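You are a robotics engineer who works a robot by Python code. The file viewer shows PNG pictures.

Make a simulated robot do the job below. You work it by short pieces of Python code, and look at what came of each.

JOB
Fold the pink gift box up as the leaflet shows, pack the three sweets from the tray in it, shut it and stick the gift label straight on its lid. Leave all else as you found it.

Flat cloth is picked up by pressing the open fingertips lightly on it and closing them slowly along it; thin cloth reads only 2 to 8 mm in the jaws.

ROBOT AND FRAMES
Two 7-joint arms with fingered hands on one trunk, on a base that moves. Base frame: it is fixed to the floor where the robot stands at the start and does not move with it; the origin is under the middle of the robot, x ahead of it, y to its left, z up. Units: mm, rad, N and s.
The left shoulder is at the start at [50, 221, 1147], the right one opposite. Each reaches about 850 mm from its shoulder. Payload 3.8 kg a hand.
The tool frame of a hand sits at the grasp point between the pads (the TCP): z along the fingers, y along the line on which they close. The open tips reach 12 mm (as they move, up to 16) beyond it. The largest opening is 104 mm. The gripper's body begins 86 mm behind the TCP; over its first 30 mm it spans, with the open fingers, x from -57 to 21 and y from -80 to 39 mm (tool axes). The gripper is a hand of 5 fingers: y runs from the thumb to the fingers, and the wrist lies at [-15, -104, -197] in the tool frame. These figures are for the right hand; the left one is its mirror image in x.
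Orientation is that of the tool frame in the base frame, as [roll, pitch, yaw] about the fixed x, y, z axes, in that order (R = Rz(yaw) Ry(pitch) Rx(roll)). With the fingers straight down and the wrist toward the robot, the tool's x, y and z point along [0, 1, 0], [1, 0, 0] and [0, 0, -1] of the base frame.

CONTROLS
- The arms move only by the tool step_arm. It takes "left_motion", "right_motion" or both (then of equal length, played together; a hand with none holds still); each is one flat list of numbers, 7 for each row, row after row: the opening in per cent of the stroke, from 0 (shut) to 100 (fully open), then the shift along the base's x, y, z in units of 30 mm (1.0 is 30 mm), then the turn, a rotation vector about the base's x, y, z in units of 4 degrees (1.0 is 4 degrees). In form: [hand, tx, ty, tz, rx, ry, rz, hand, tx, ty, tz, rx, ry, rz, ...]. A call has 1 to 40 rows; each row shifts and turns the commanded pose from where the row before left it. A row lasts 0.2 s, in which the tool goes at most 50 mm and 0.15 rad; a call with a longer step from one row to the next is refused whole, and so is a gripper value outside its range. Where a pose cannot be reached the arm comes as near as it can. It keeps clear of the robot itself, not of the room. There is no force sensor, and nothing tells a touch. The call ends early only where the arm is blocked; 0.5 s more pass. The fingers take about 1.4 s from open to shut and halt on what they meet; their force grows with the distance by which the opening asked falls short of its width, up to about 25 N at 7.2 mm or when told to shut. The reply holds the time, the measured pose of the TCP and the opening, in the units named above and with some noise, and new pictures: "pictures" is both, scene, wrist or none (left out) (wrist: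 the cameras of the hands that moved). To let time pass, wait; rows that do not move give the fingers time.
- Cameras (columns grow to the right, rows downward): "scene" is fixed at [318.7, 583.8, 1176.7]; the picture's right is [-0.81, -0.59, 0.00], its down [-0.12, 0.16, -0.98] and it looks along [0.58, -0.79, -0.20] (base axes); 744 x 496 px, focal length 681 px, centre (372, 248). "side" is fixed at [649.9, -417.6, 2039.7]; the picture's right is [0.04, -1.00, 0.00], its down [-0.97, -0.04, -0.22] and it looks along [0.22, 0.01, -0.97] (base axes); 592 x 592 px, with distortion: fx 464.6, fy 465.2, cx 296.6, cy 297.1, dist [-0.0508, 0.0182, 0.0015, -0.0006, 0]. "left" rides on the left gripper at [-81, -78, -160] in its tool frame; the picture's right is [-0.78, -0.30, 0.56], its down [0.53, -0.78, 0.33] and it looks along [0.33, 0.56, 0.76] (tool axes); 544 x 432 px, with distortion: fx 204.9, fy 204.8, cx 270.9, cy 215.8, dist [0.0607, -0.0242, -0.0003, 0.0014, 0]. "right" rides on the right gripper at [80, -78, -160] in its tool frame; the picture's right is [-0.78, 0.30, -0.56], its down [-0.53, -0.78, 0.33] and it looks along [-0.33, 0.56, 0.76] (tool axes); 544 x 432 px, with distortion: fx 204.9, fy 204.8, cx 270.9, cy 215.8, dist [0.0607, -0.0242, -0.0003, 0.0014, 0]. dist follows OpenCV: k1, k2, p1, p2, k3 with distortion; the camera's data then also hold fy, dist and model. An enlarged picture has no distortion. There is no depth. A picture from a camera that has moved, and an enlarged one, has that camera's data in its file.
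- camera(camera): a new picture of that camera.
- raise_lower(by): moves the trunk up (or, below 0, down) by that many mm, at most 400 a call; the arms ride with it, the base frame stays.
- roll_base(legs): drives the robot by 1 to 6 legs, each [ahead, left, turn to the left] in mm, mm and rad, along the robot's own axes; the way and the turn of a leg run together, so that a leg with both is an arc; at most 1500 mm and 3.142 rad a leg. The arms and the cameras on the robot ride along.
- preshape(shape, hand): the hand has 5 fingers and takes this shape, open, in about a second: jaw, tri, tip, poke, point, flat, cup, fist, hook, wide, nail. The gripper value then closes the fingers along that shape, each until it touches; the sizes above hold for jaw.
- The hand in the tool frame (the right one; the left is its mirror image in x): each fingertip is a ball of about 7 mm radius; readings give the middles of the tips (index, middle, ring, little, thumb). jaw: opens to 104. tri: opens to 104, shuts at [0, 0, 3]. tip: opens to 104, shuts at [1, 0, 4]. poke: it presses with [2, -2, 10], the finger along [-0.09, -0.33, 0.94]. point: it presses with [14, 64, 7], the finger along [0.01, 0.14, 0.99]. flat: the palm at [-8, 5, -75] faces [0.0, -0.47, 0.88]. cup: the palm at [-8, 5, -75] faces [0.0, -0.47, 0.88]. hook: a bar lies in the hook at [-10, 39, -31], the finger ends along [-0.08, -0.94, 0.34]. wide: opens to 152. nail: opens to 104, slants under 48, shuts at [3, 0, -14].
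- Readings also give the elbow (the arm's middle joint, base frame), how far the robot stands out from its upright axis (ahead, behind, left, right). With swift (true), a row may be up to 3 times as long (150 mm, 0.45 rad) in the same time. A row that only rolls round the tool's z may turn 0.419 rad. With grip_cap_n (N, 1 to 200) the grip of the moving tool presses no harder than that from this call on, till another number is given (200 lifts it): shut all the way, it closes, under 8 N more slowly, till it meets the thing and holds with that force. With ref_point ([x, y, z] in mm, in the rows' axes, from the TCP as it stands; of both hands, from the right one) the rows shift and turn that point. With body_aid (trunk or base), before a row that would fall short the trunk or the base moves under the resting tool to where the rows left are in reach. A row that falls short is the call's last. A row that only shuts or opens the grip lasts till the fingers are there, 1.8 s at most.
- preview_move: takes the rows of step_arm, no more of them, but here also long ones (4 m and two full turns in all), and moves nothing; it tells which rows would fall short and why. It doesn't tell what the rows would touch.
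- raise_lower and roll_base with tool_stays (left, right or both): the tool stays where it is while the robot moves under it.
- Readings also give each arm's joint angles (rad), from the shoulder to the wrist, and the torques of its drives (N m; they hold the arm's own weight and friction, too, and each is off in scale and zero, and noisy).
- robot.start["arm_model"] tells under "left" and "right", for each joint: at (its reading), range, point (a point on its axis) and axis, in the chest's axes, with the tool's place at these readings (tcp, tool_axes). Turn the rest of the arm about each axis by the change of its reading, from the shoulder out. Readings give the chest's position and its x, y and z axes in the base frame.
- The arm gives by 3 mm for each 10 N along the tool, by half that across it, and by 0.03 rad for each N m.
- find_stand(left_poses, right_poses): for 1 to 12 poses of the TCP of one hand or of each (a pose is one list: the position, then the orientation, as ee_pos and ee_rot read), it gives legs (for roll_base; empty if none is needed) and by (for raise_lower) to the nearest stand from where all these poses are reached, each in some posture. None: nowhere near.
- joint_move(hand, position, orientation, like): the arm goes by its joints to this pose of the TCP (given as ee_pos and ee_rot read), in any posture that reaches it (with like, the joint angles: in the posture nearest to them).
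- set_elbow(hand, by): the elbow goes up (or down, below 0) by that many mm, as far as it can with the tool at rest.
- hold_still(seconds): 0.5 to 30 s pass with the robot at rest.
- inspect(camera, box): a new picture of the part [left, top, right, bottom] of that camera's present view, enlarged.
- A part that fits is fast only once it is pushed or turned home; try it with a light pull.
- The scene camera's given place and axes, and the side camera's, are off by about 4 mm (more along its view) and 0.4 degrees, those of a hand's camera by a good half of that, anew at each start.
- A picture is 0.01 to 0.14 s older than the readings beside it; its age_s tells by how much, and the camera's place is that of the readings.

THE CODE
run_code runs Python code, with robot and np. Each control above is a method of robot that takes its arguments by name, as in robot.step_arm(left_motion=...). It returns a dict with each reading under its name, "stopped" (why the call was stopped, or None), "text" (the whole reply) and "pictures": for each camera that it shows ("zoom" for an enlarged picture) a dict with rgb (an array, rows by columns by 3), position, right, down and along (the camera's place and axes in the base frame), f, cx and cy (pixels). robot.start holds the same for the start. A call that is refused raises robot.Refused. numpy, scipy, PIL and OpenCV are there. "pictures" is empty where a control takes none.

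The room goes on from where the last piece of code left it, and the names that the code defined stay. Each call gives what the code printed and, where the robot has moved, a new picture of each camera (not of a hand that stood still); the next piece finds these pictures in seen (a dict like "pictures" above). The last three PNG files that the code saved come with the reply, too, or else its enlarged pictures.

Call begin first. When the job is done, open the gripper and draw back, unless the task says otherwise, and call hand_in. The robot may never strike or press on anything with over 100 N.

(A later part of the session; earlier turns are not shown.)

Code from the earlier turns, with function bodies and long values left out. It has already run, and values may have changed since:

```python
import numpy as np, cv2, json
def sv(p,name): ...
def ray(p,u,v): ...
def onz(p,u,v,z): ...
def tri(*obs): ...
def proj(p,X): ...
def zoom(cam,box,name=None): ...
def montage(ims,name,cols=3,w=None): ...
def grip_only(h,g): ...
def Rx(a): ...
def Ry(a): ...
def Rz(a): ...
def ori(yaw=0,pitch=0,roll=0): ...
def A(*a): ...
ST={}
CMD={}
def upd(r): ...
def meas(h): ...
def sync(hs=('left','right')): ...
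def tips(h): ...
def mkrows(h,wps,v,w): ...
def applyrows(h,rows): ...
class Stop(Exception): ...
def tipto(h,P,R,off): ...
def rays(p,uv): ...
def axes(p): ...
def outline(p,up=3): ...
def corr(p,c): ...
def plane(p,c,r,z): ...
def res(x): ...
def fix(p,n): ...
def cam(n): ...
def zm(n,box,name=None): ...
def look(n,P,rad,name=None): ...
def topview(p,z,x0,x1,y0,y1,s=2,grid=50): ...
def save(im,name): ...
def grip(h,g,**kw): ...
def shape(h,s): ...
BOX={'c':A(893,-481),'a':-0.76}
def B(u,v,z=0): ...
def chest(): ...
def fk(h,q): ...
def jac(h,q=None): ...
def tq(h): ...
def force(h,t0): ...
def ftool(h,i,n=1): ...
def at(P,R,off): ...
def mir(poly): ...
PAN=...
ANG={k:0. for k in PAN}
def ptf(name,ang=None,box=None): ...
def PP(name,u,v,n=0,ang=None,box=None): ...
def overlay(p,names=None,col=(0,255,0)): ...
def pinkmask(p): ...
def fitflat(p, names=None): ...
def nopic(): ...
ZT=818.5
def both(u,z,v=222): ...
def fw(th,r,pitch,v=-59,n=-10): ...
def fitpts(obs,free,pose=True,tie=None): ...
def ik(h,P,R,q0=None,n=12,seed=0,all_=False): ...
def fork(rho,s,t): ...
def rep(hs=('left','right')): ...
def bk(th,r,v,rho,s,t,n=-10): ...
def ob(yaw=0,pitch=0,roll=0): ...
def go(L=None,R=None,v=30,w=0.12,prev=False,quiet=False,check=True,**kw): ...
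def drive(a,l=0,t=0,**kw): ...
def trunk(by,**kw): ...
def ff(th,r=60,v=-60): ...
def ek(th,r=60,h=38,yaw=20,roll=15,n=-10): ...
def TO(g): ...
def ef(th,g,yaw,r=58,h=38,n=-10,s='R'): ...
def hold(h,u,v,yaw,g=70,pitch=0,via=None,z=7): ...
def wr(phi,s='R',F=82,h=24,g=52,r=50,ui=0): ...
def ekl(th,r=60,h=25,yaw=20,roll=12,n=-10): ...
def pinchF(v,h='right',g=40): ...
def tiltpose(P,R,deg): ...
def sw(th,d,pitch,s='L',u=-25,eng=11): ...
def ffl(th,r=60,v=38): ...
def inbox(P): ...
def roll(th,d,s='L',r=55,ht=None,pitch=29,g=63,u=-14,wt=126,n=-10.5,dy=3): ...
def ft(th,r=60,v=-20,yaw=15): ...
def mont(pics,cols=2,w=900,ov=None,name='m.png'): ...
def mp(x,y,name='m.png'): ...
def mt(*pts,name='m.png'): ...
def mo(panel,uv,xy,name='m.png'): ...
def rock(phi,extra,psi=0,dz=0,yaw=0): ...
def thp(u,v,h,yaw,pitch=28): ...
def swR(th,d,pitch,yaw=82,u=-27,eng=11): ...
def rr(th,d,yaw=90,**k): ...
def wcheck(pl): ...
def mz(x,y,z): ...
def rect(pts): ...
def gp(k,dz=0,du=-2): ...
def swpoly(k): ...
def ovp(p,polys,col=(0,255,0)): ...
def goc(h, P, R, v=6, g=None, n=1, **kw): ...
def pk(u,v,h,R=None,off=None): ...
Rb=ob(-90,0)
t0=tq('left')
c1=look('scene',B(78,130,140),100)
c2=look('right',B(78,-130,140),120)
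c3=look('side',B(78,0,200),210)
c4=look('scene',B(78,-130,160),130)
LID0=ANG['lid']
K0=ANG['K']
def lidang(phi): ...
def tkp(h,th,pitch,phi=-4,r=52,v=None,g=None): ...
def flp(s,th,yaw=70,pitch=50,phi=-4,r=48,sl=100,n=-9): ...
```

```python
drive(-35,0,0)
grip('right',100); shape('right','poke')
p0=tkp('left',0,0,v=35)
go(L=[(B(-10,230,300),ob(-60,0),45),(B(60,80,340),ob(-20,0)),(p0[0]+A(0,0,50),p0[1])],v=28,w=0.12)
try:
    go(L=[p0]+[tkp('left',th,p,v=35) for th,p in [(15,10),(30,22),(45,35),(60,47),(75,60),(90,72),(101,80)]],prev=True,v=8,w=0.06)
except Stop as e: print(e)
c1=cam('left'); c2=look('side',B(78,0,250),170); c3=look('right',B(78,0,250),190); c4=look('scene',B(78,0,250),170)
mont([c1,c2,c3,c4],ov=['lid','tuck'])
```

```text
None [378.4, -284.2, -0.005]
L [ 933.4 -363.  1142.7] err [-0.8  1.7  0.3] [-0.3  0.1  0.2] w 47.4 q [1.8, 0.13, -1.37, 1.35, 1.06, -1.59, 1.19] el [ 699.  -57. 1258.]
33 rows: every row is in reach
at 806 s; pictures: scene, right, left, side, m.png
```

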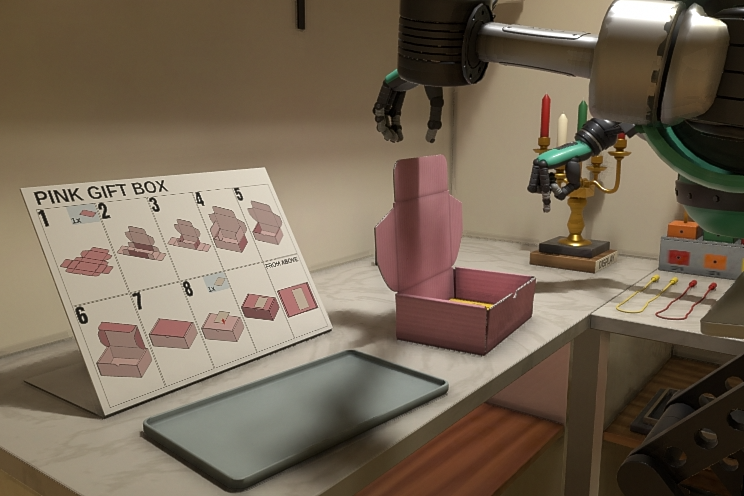

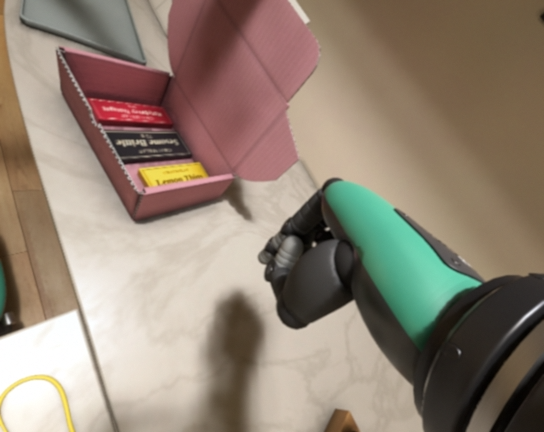

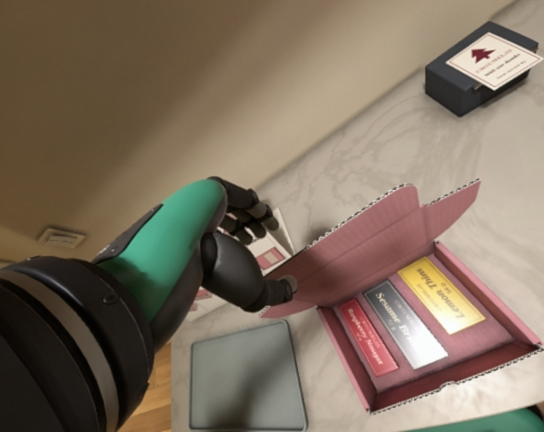

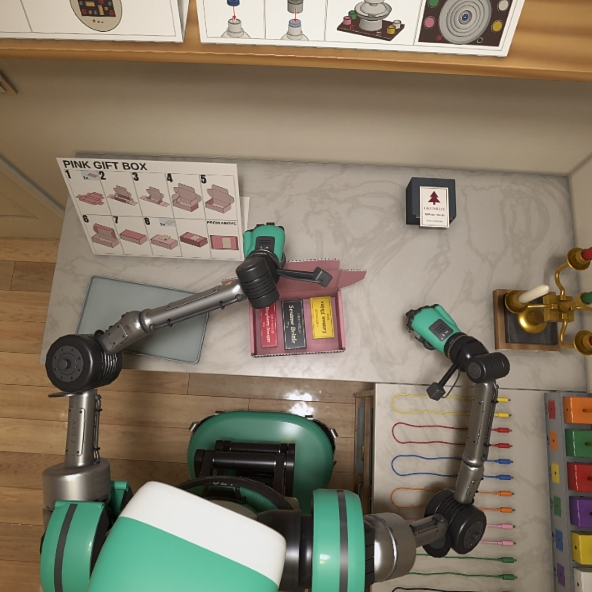

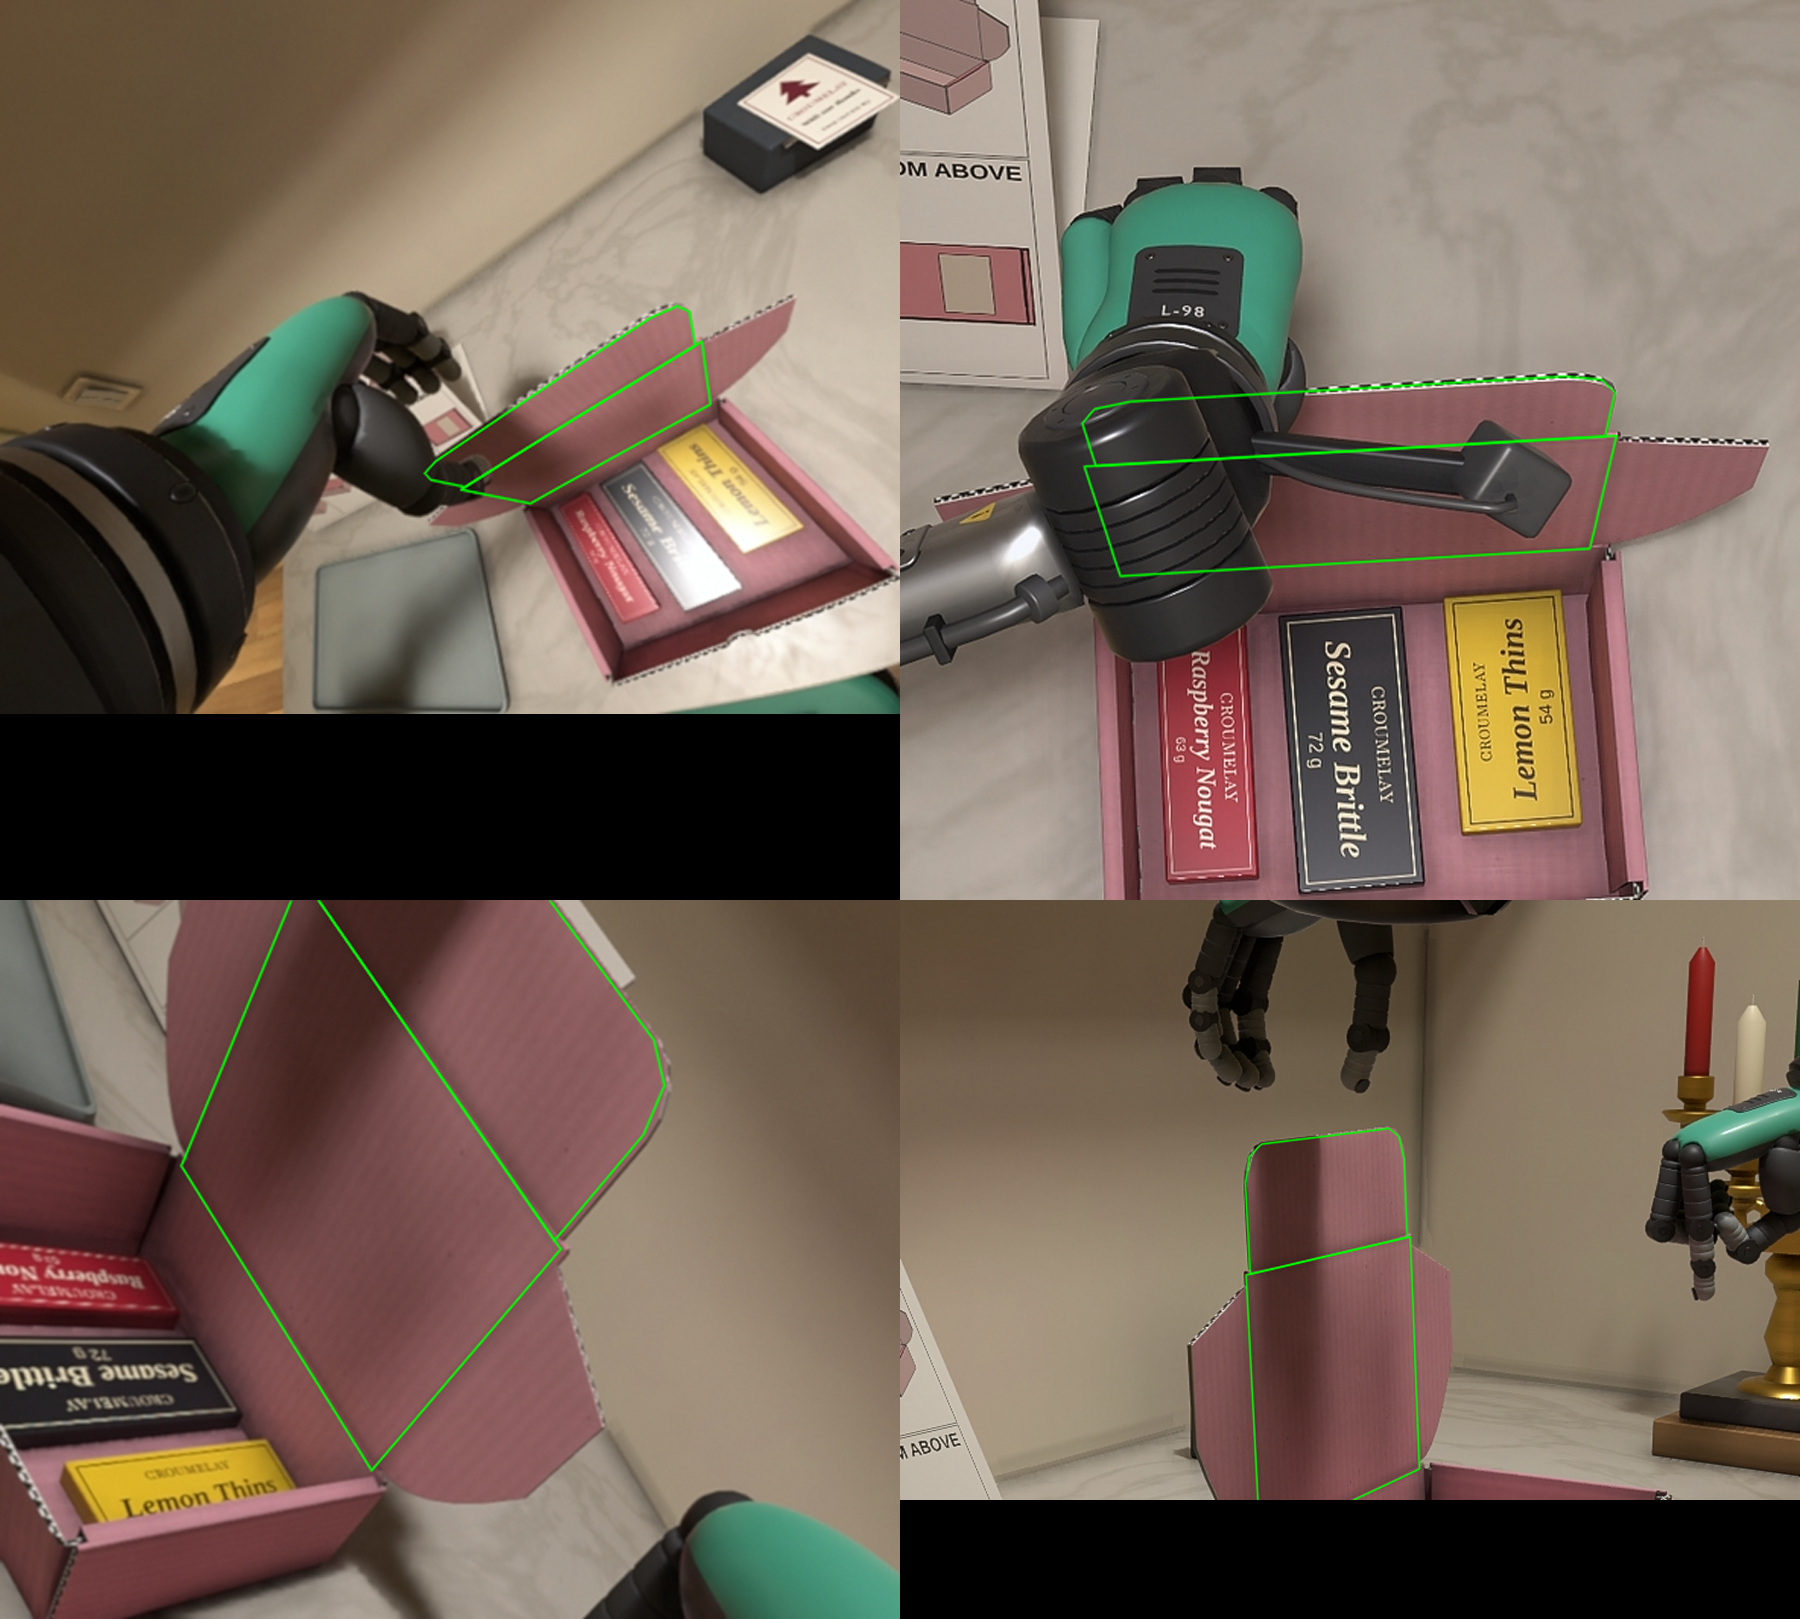

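```python
go(L=[p0,1],v=10,quiet=True)
grip('left',0,grip_cap_n=9); go(L=[2]); 
go(L=[tkp('left',th,p,phi=ph,v=35) for th,p,ph in [(8,8,-1),(18,18,-1),(30,27,-2),(45,38,-3)]]+[1],v=6,w=0.05)
ANG.update(tuck=45,lid=lidang(-3))
c1=cam('left'); c2=look('side',B(78,0,200),200); c3=look('right',B(60,0,200),190); c4=look('scene',B(60,0,200),170)
mont([c1,c2,c3,c4],ov=['lid','tuck','base'])
```

```text
L [ 933.3 -363.7 1091.7] err [-0.9  1.  -0.7] [-0.2  0.  -0.2] w 0.2 q [1.74, 0.16, -1.44, 1.42, 1.01, -1.52, 1.25] el [ 702.  -45. 1238.]
L [ 887.8 -368.3 1085.8] err [-3.8  0.6  7.1] [-0.3 -0.2 -0.2] w 0.3 q [1.74, 0.19, -1.75, 1.91, 0.33, -1.71, 1.75] el [ 703.  -41. 1233.]
at 814 s; pictures: scene, left, side, m.png
```

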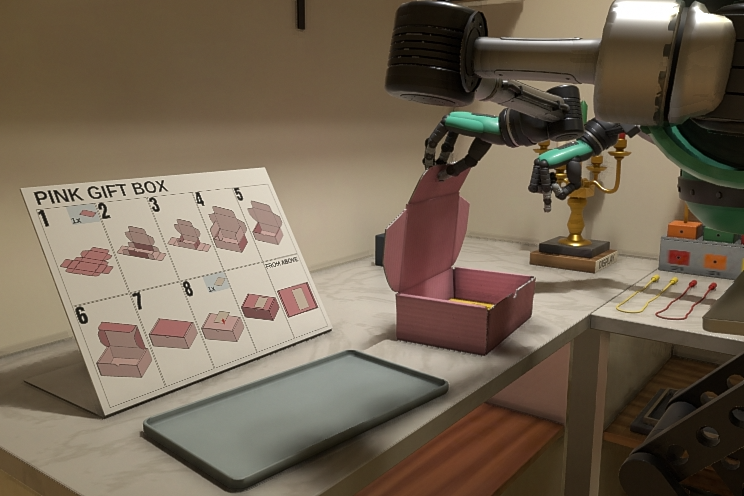

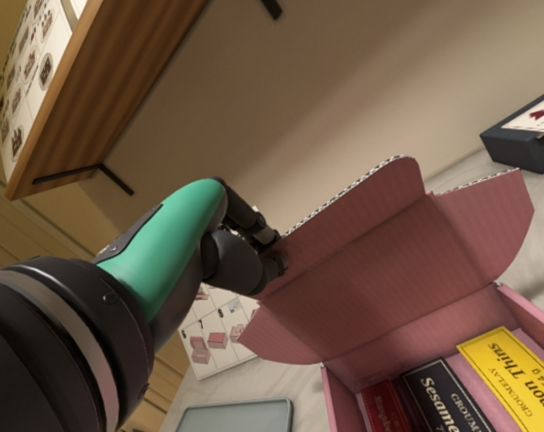

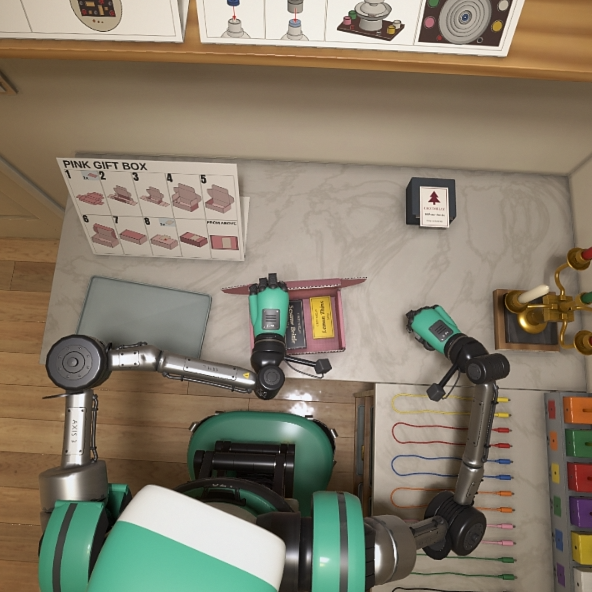

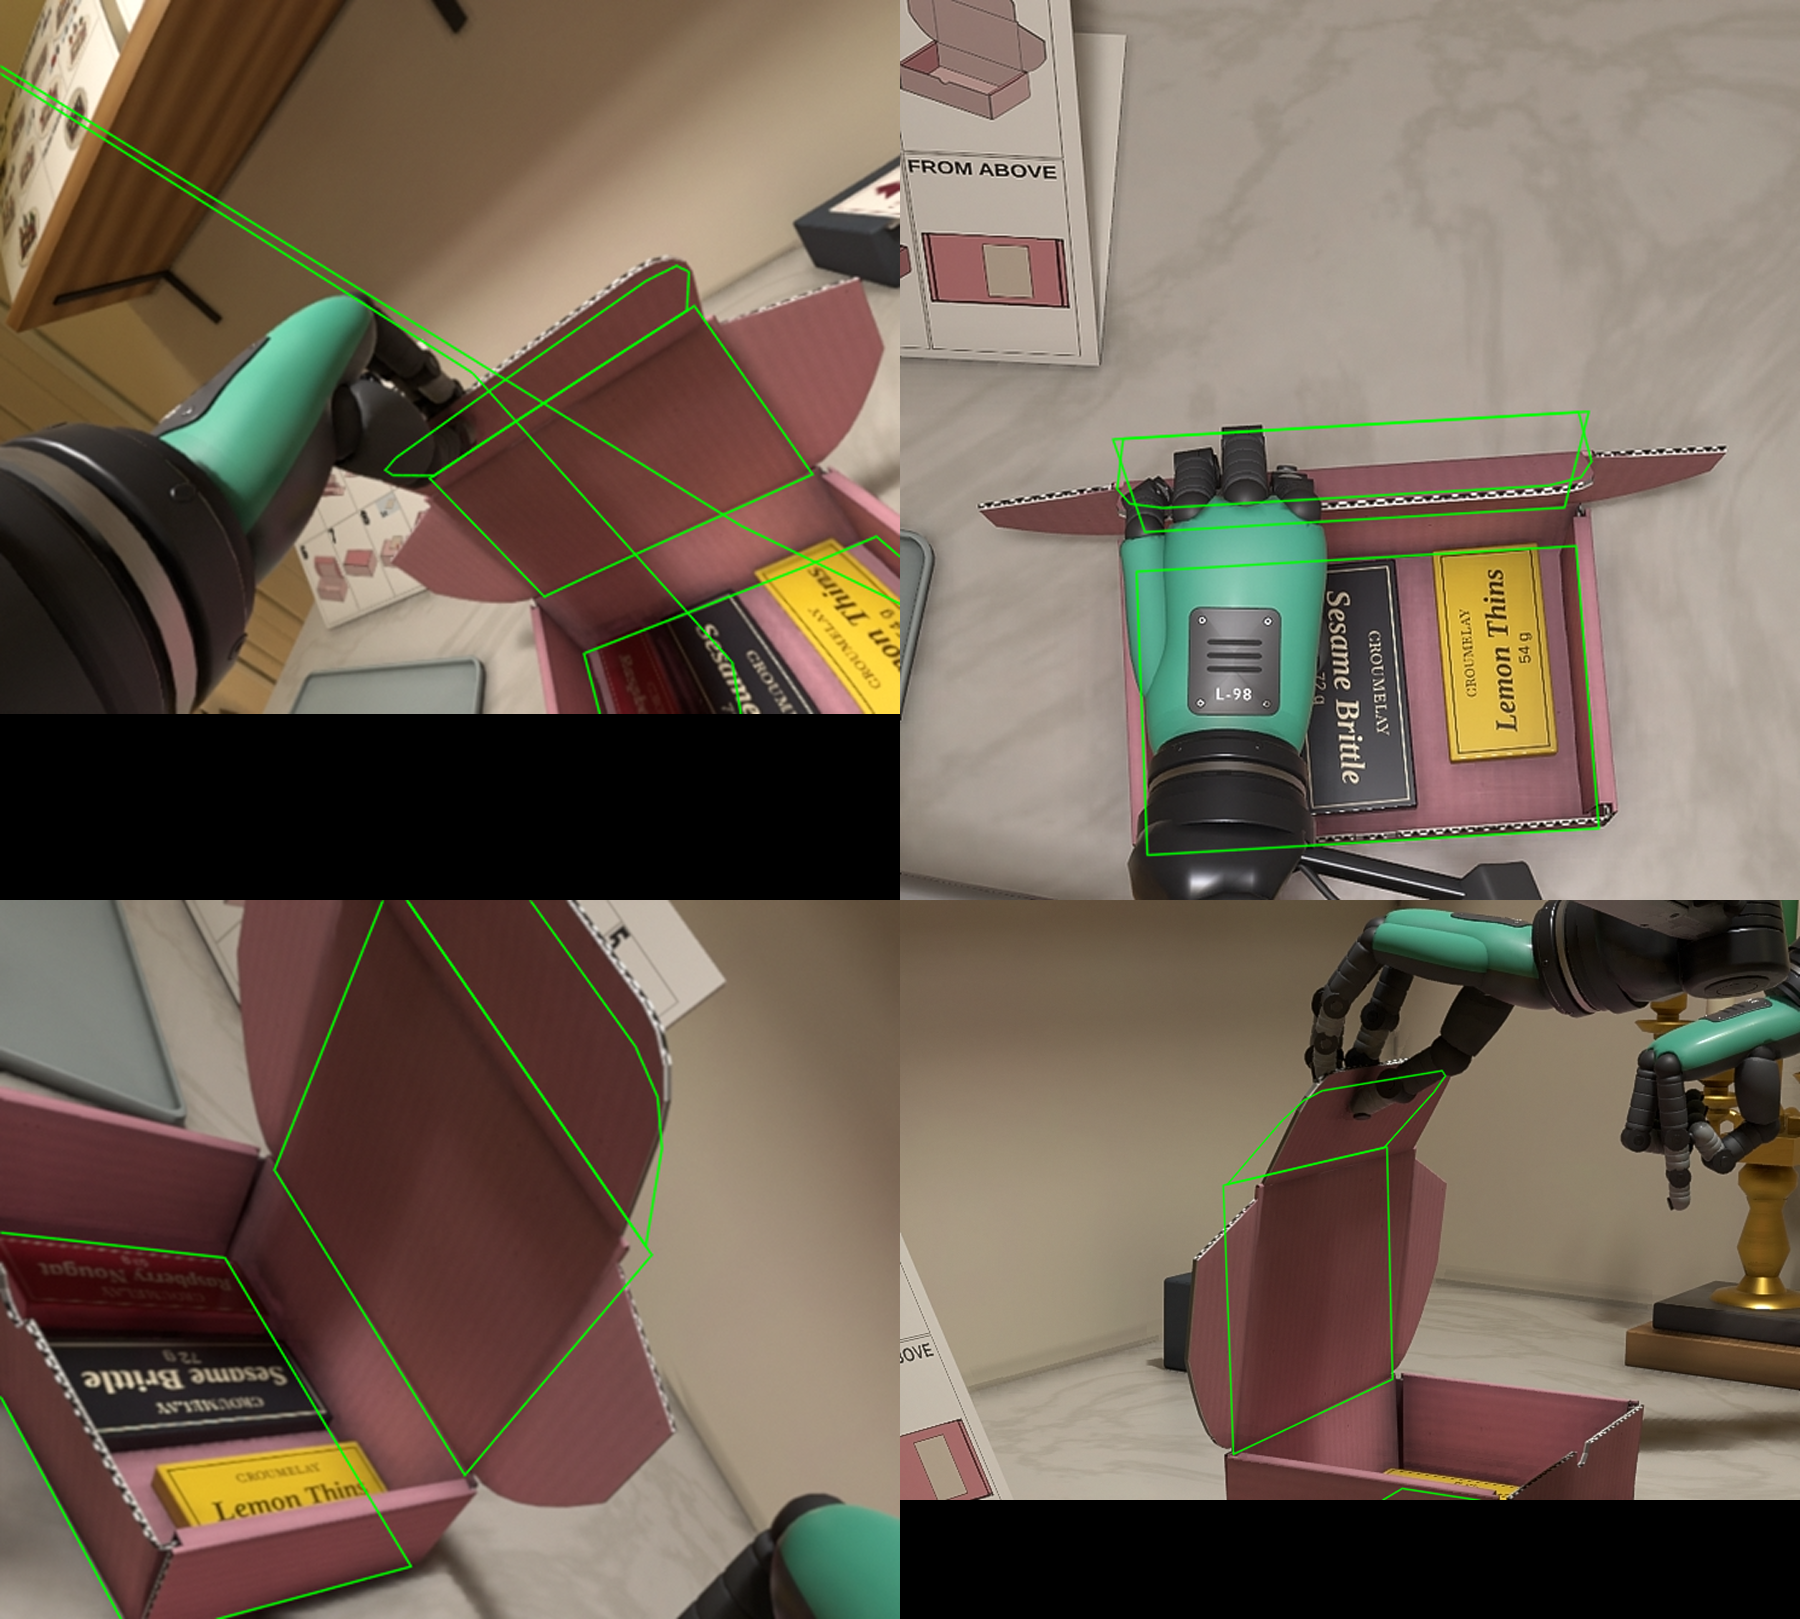

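```python
def gofb(h,poses,v=6,w=0.05,maxe=10,**kw):
    k='L' if h=='left' else 'R'
    for p in poses:
        e=np.clip(meas(h)[0]-CMD[h][0],-maxe,maxe)
        go(**{k:[(p[0]-e,)+tuple(p[1:])]},v=v,w=w,quiet=True,**kw)
        print(h,'off',(meas(h)[0]-p[0]).round(1),'e',(meas(h)[0]-CMD[h][0]).round(1))
gofb('left',[tkp('left',th,p,phi=-3,v=35) for th,p in [(45,38),(60,48),(75,60)]])
rep(['left'])
ANG.update(tuck=75,lid=lidang(-3))
c1=cam('left'); c2=look('side',B(78,0,200),200); c3=look('right',B(60,0,200),190); c4=look('scene',B(60,0,200),170)
mont([c2,c4,c3],ov=['lid','tuck'])
```

```text
left off [ 1.8  0.5 -0.4] e [-2.   1.1  6.7]
left off [ 0.8  1.4 -2.3] e [-1.2  2.5  4.3]
left off [-1.5 -0.1 -0.8] e [-2.7  2.4  3.5]
L [ 874.8 -370.5 1054.5] err [-2.7  2.4  3.5] [-0.4 -0.4 -0.3] w 0.0 q [1.69, 0.04, -2.04, 1.88, -0.08, -1.92, 1.95] el [ 704.  -80. 1209.]
at 817 s; pictures: scene, left, side, m.png
```

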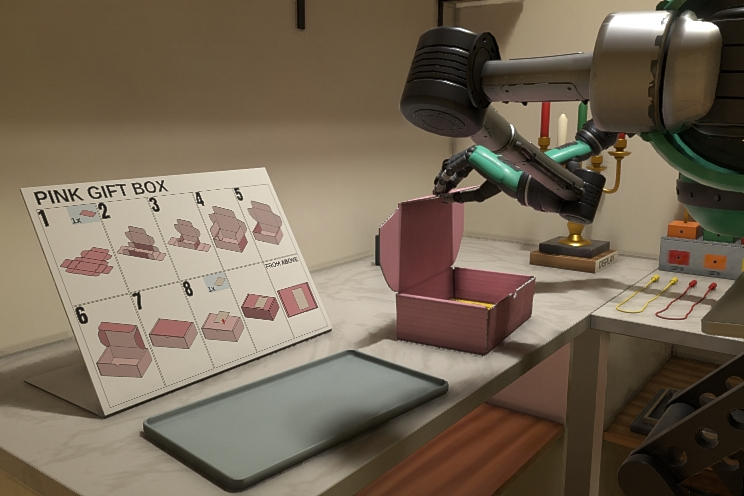

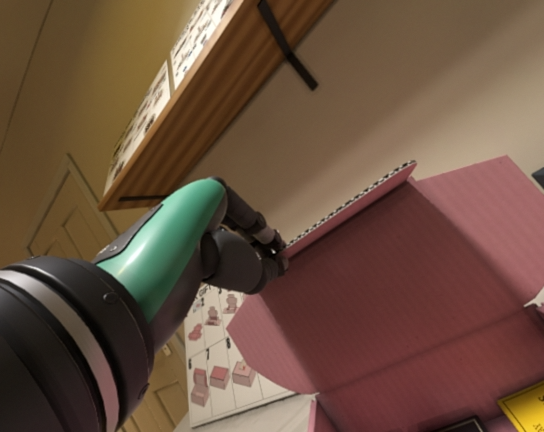

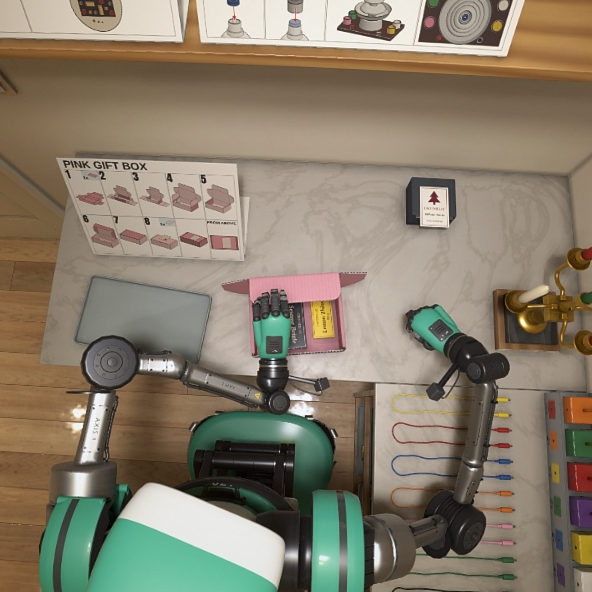

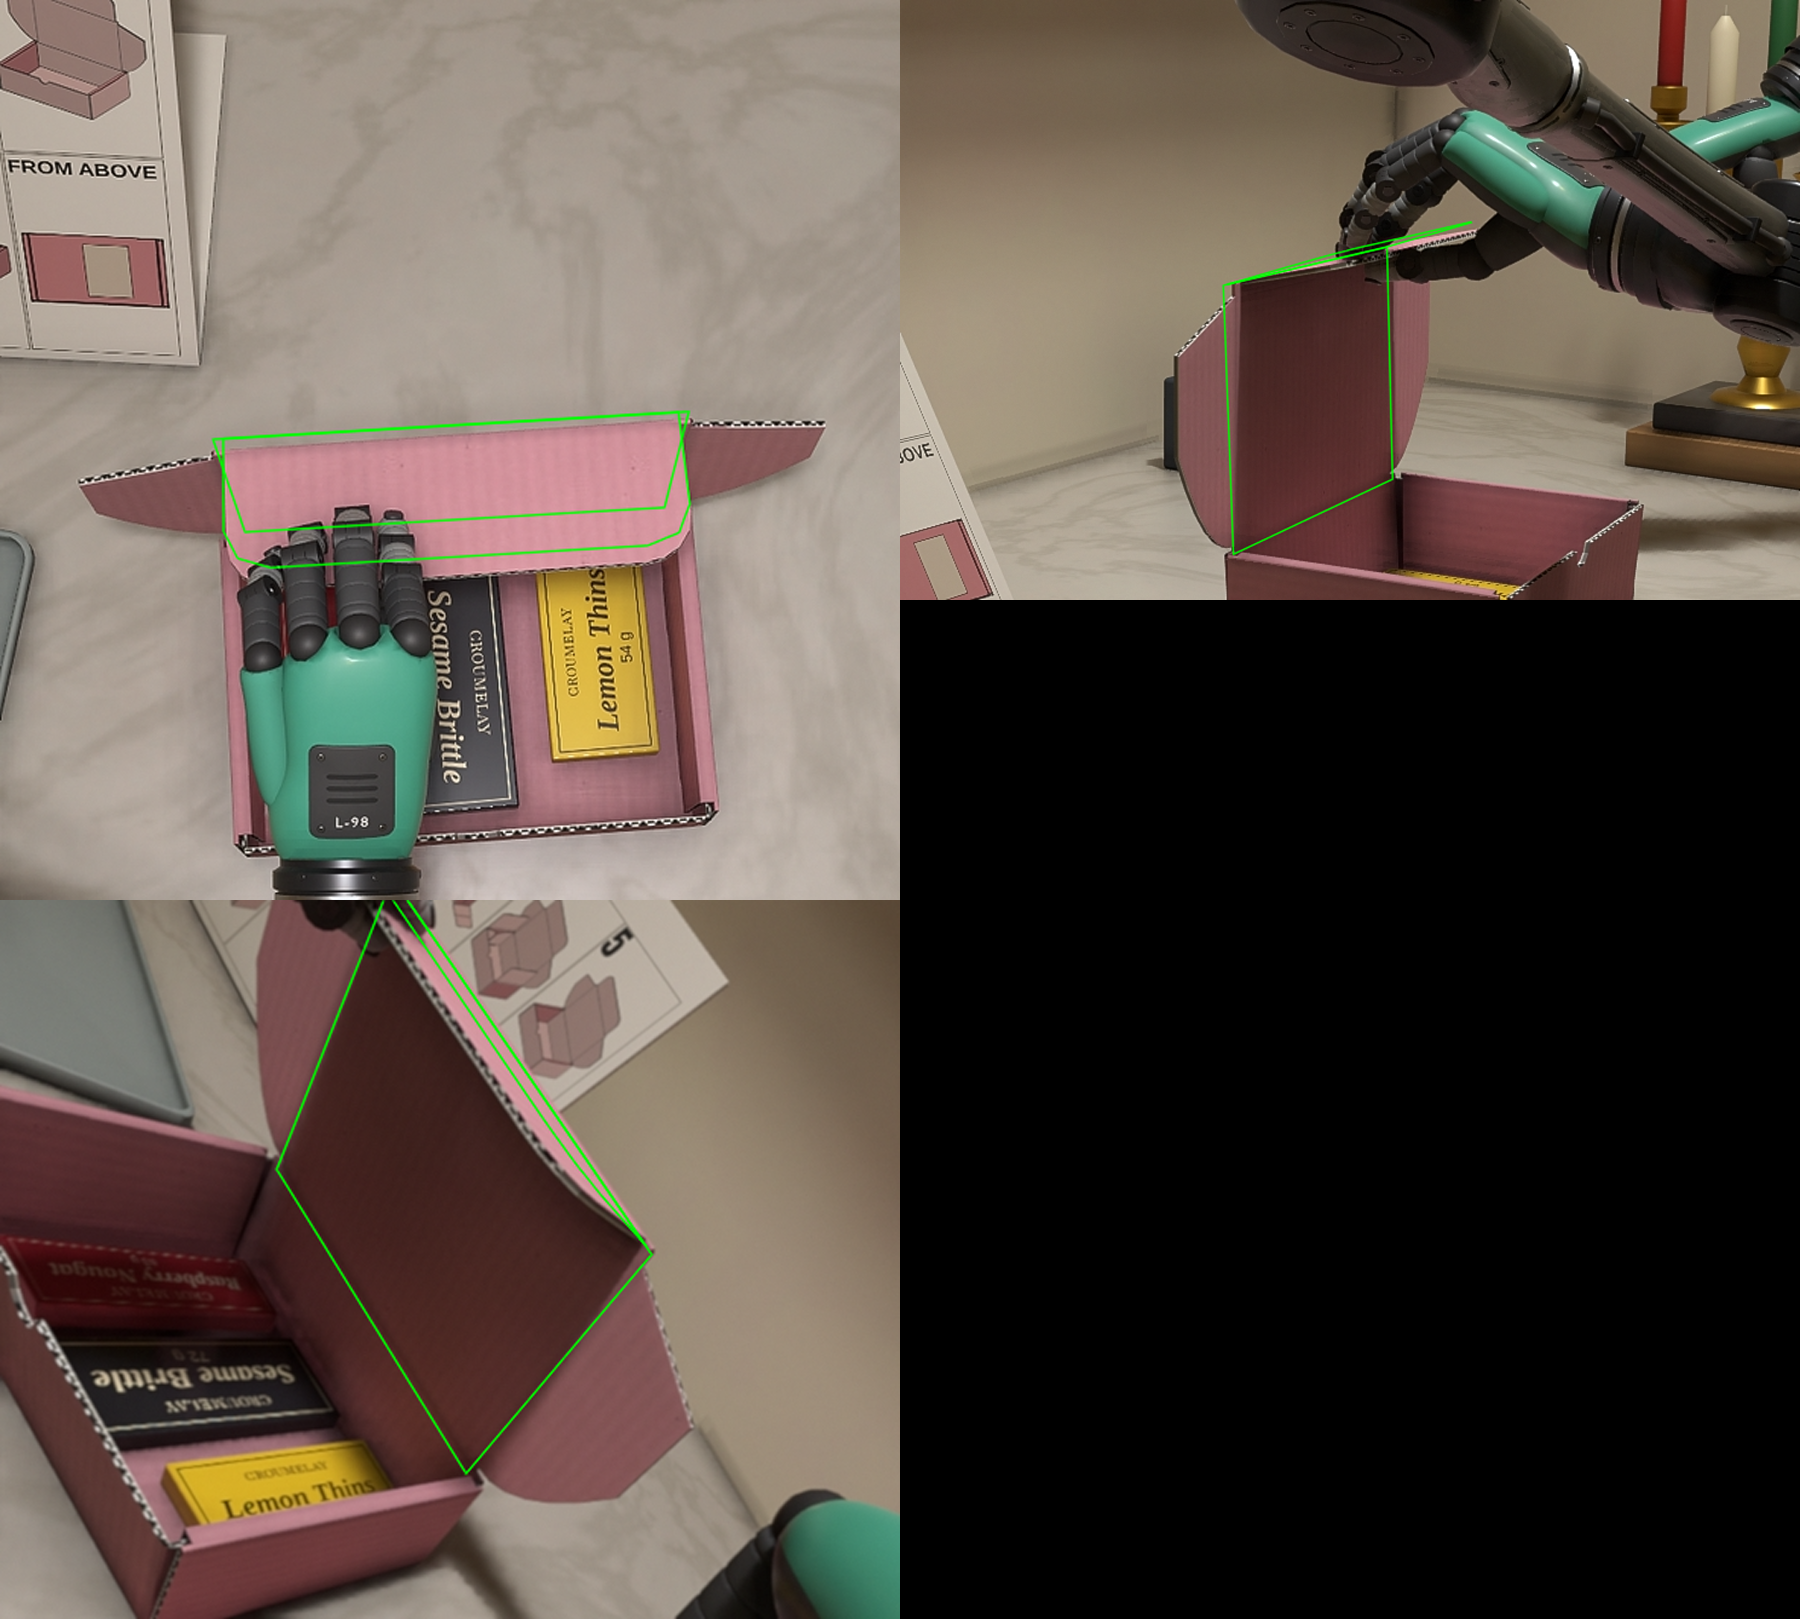

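```python
try:
    gofb('left',[tkp('left',th,p,phi=-4,v=35) for th,p in [(87,68),(97,76)]])
    go(L=[6])
except Stop as e: print('stop',e)
ANG.update(tuck=97,lid=lidang(-3))
c2=look('side',B(78,0,200),200); c3=look('right',B(60,0,200),190); c4=look('scene',B(60,0,200),170)
mont([c2,c4,c3],ov=['lid','tuck'])
```

```text
left off [ 0.5 -1.4 -0.6] e [-2.2  0.9  2.9]
left off [-0.7  0.2  0.3] e [-2.9  1.1  3.3]
L [ 875.4 -370.2 1035.9] err [-2.8  1.1  3.3] [-0.1 -0.5 -0.5] w 0.0 q [1.51, 0.01, -2.13, 1.72, -0.48, -2.01, 1.91] el [ 699.  -90. 1150.]
at 821 s; pictures: scene, left, side, m.png
```

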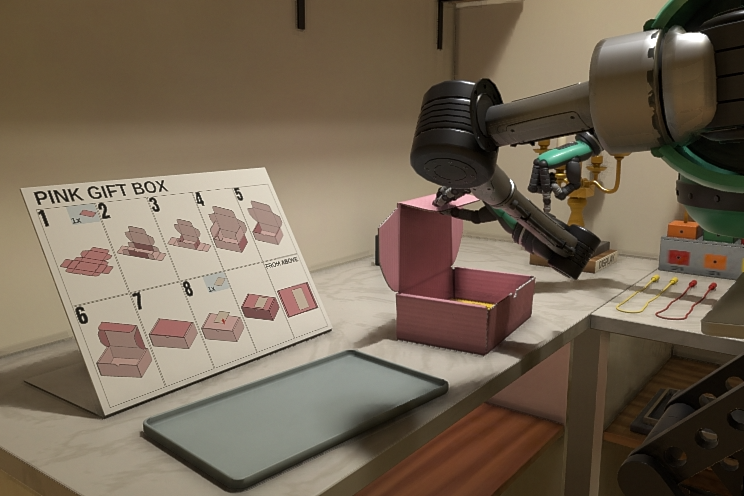

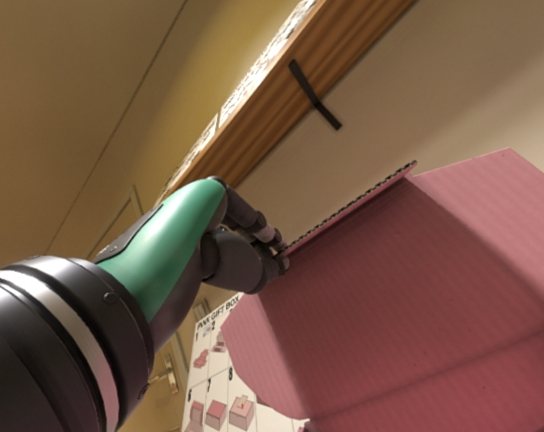

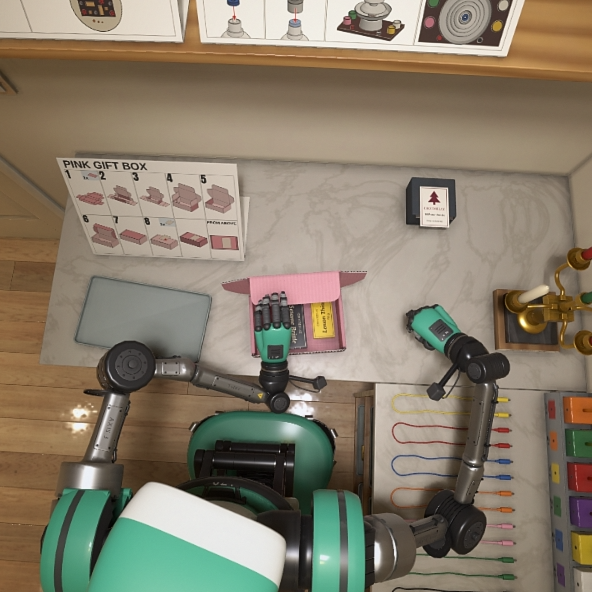

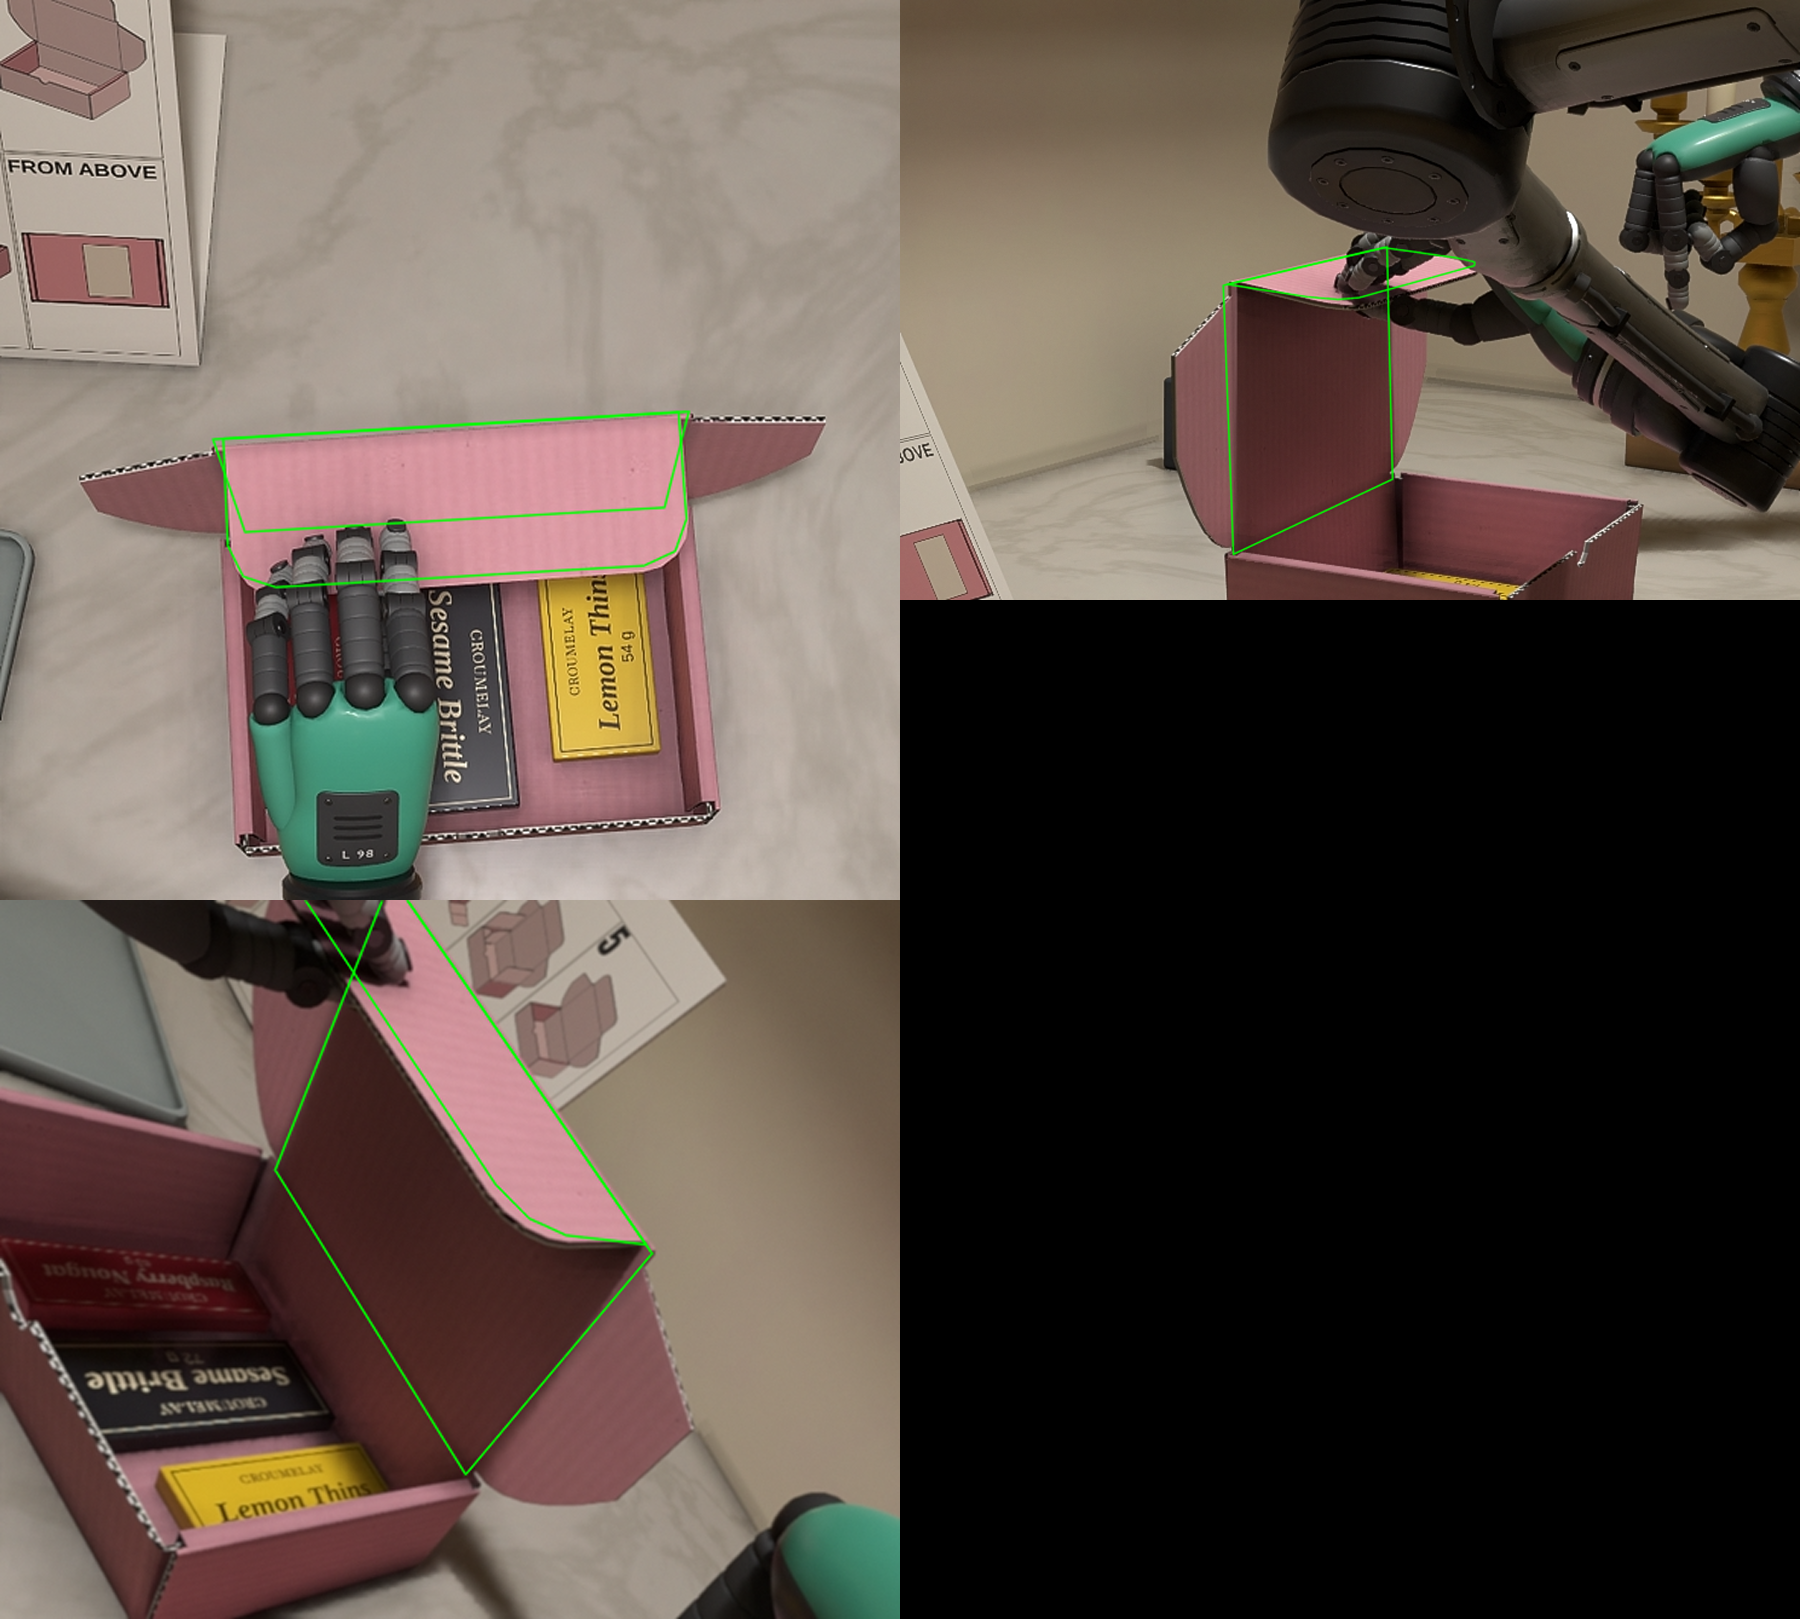

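```python
gofb('left',[tkp('left',th,p,phi=-5,v=35) for th,p in [(85,67),(72,58)]])
ANG.update(tuck=74,lid=lidang(-3.5))
f0=flp('R',-14,sl=104)
up=A(0,0,50)
pl=[(B(0,-190,225),ob(55,35)),(f0[0]+up+Rz(BOX['a'])@A(-50,-8,0),f0[1]),(f0[0]+up,f0[1]),f0]
wcheck(pl)
go(R=pl[:3],v=20,w=0.08,quiet=True); go(R=pl[3:]+[1],v=10)
c2=look('side',B(78,-100,180),170); c3=cam('right'); c4=look('left',B(78,-130,170),100)
mont([c2,c3,c4],ov=['flR'])
```

```text
left off [ 0.3 -0.8 -0.7] e [-2.5  0.3  2.6]
left off [-0.2  0.7 -2.5] e [-2.7  1.1  0.1]
[  -0. -190.  225.] W [ 780.5 -777.6 1145.2] 155.0 ()
[  55.7 -162.1  226.7] W [ 877.8 -779.1 1092.1] 116.0 ()
[ 105.7 -154.1  226.7] W [ 926.8 -766.2 1092.1] 136.0 ()
[ 105.7 -154.1  176.7] W [ 926.8 -766.2 1042.1] 136.0 ()
R [ 965.4 -553.1  995.3] err [-1.  -1.5  0.1] [ 0.   0.1 -0.1] w 0.0 q [0.91, 0.49, -0.01, 0.74, 1.86, -1.67, -1.53] el [ 620. -647. 1054.]
at 829 s; pictures: scene, right, left, side, m.png
```

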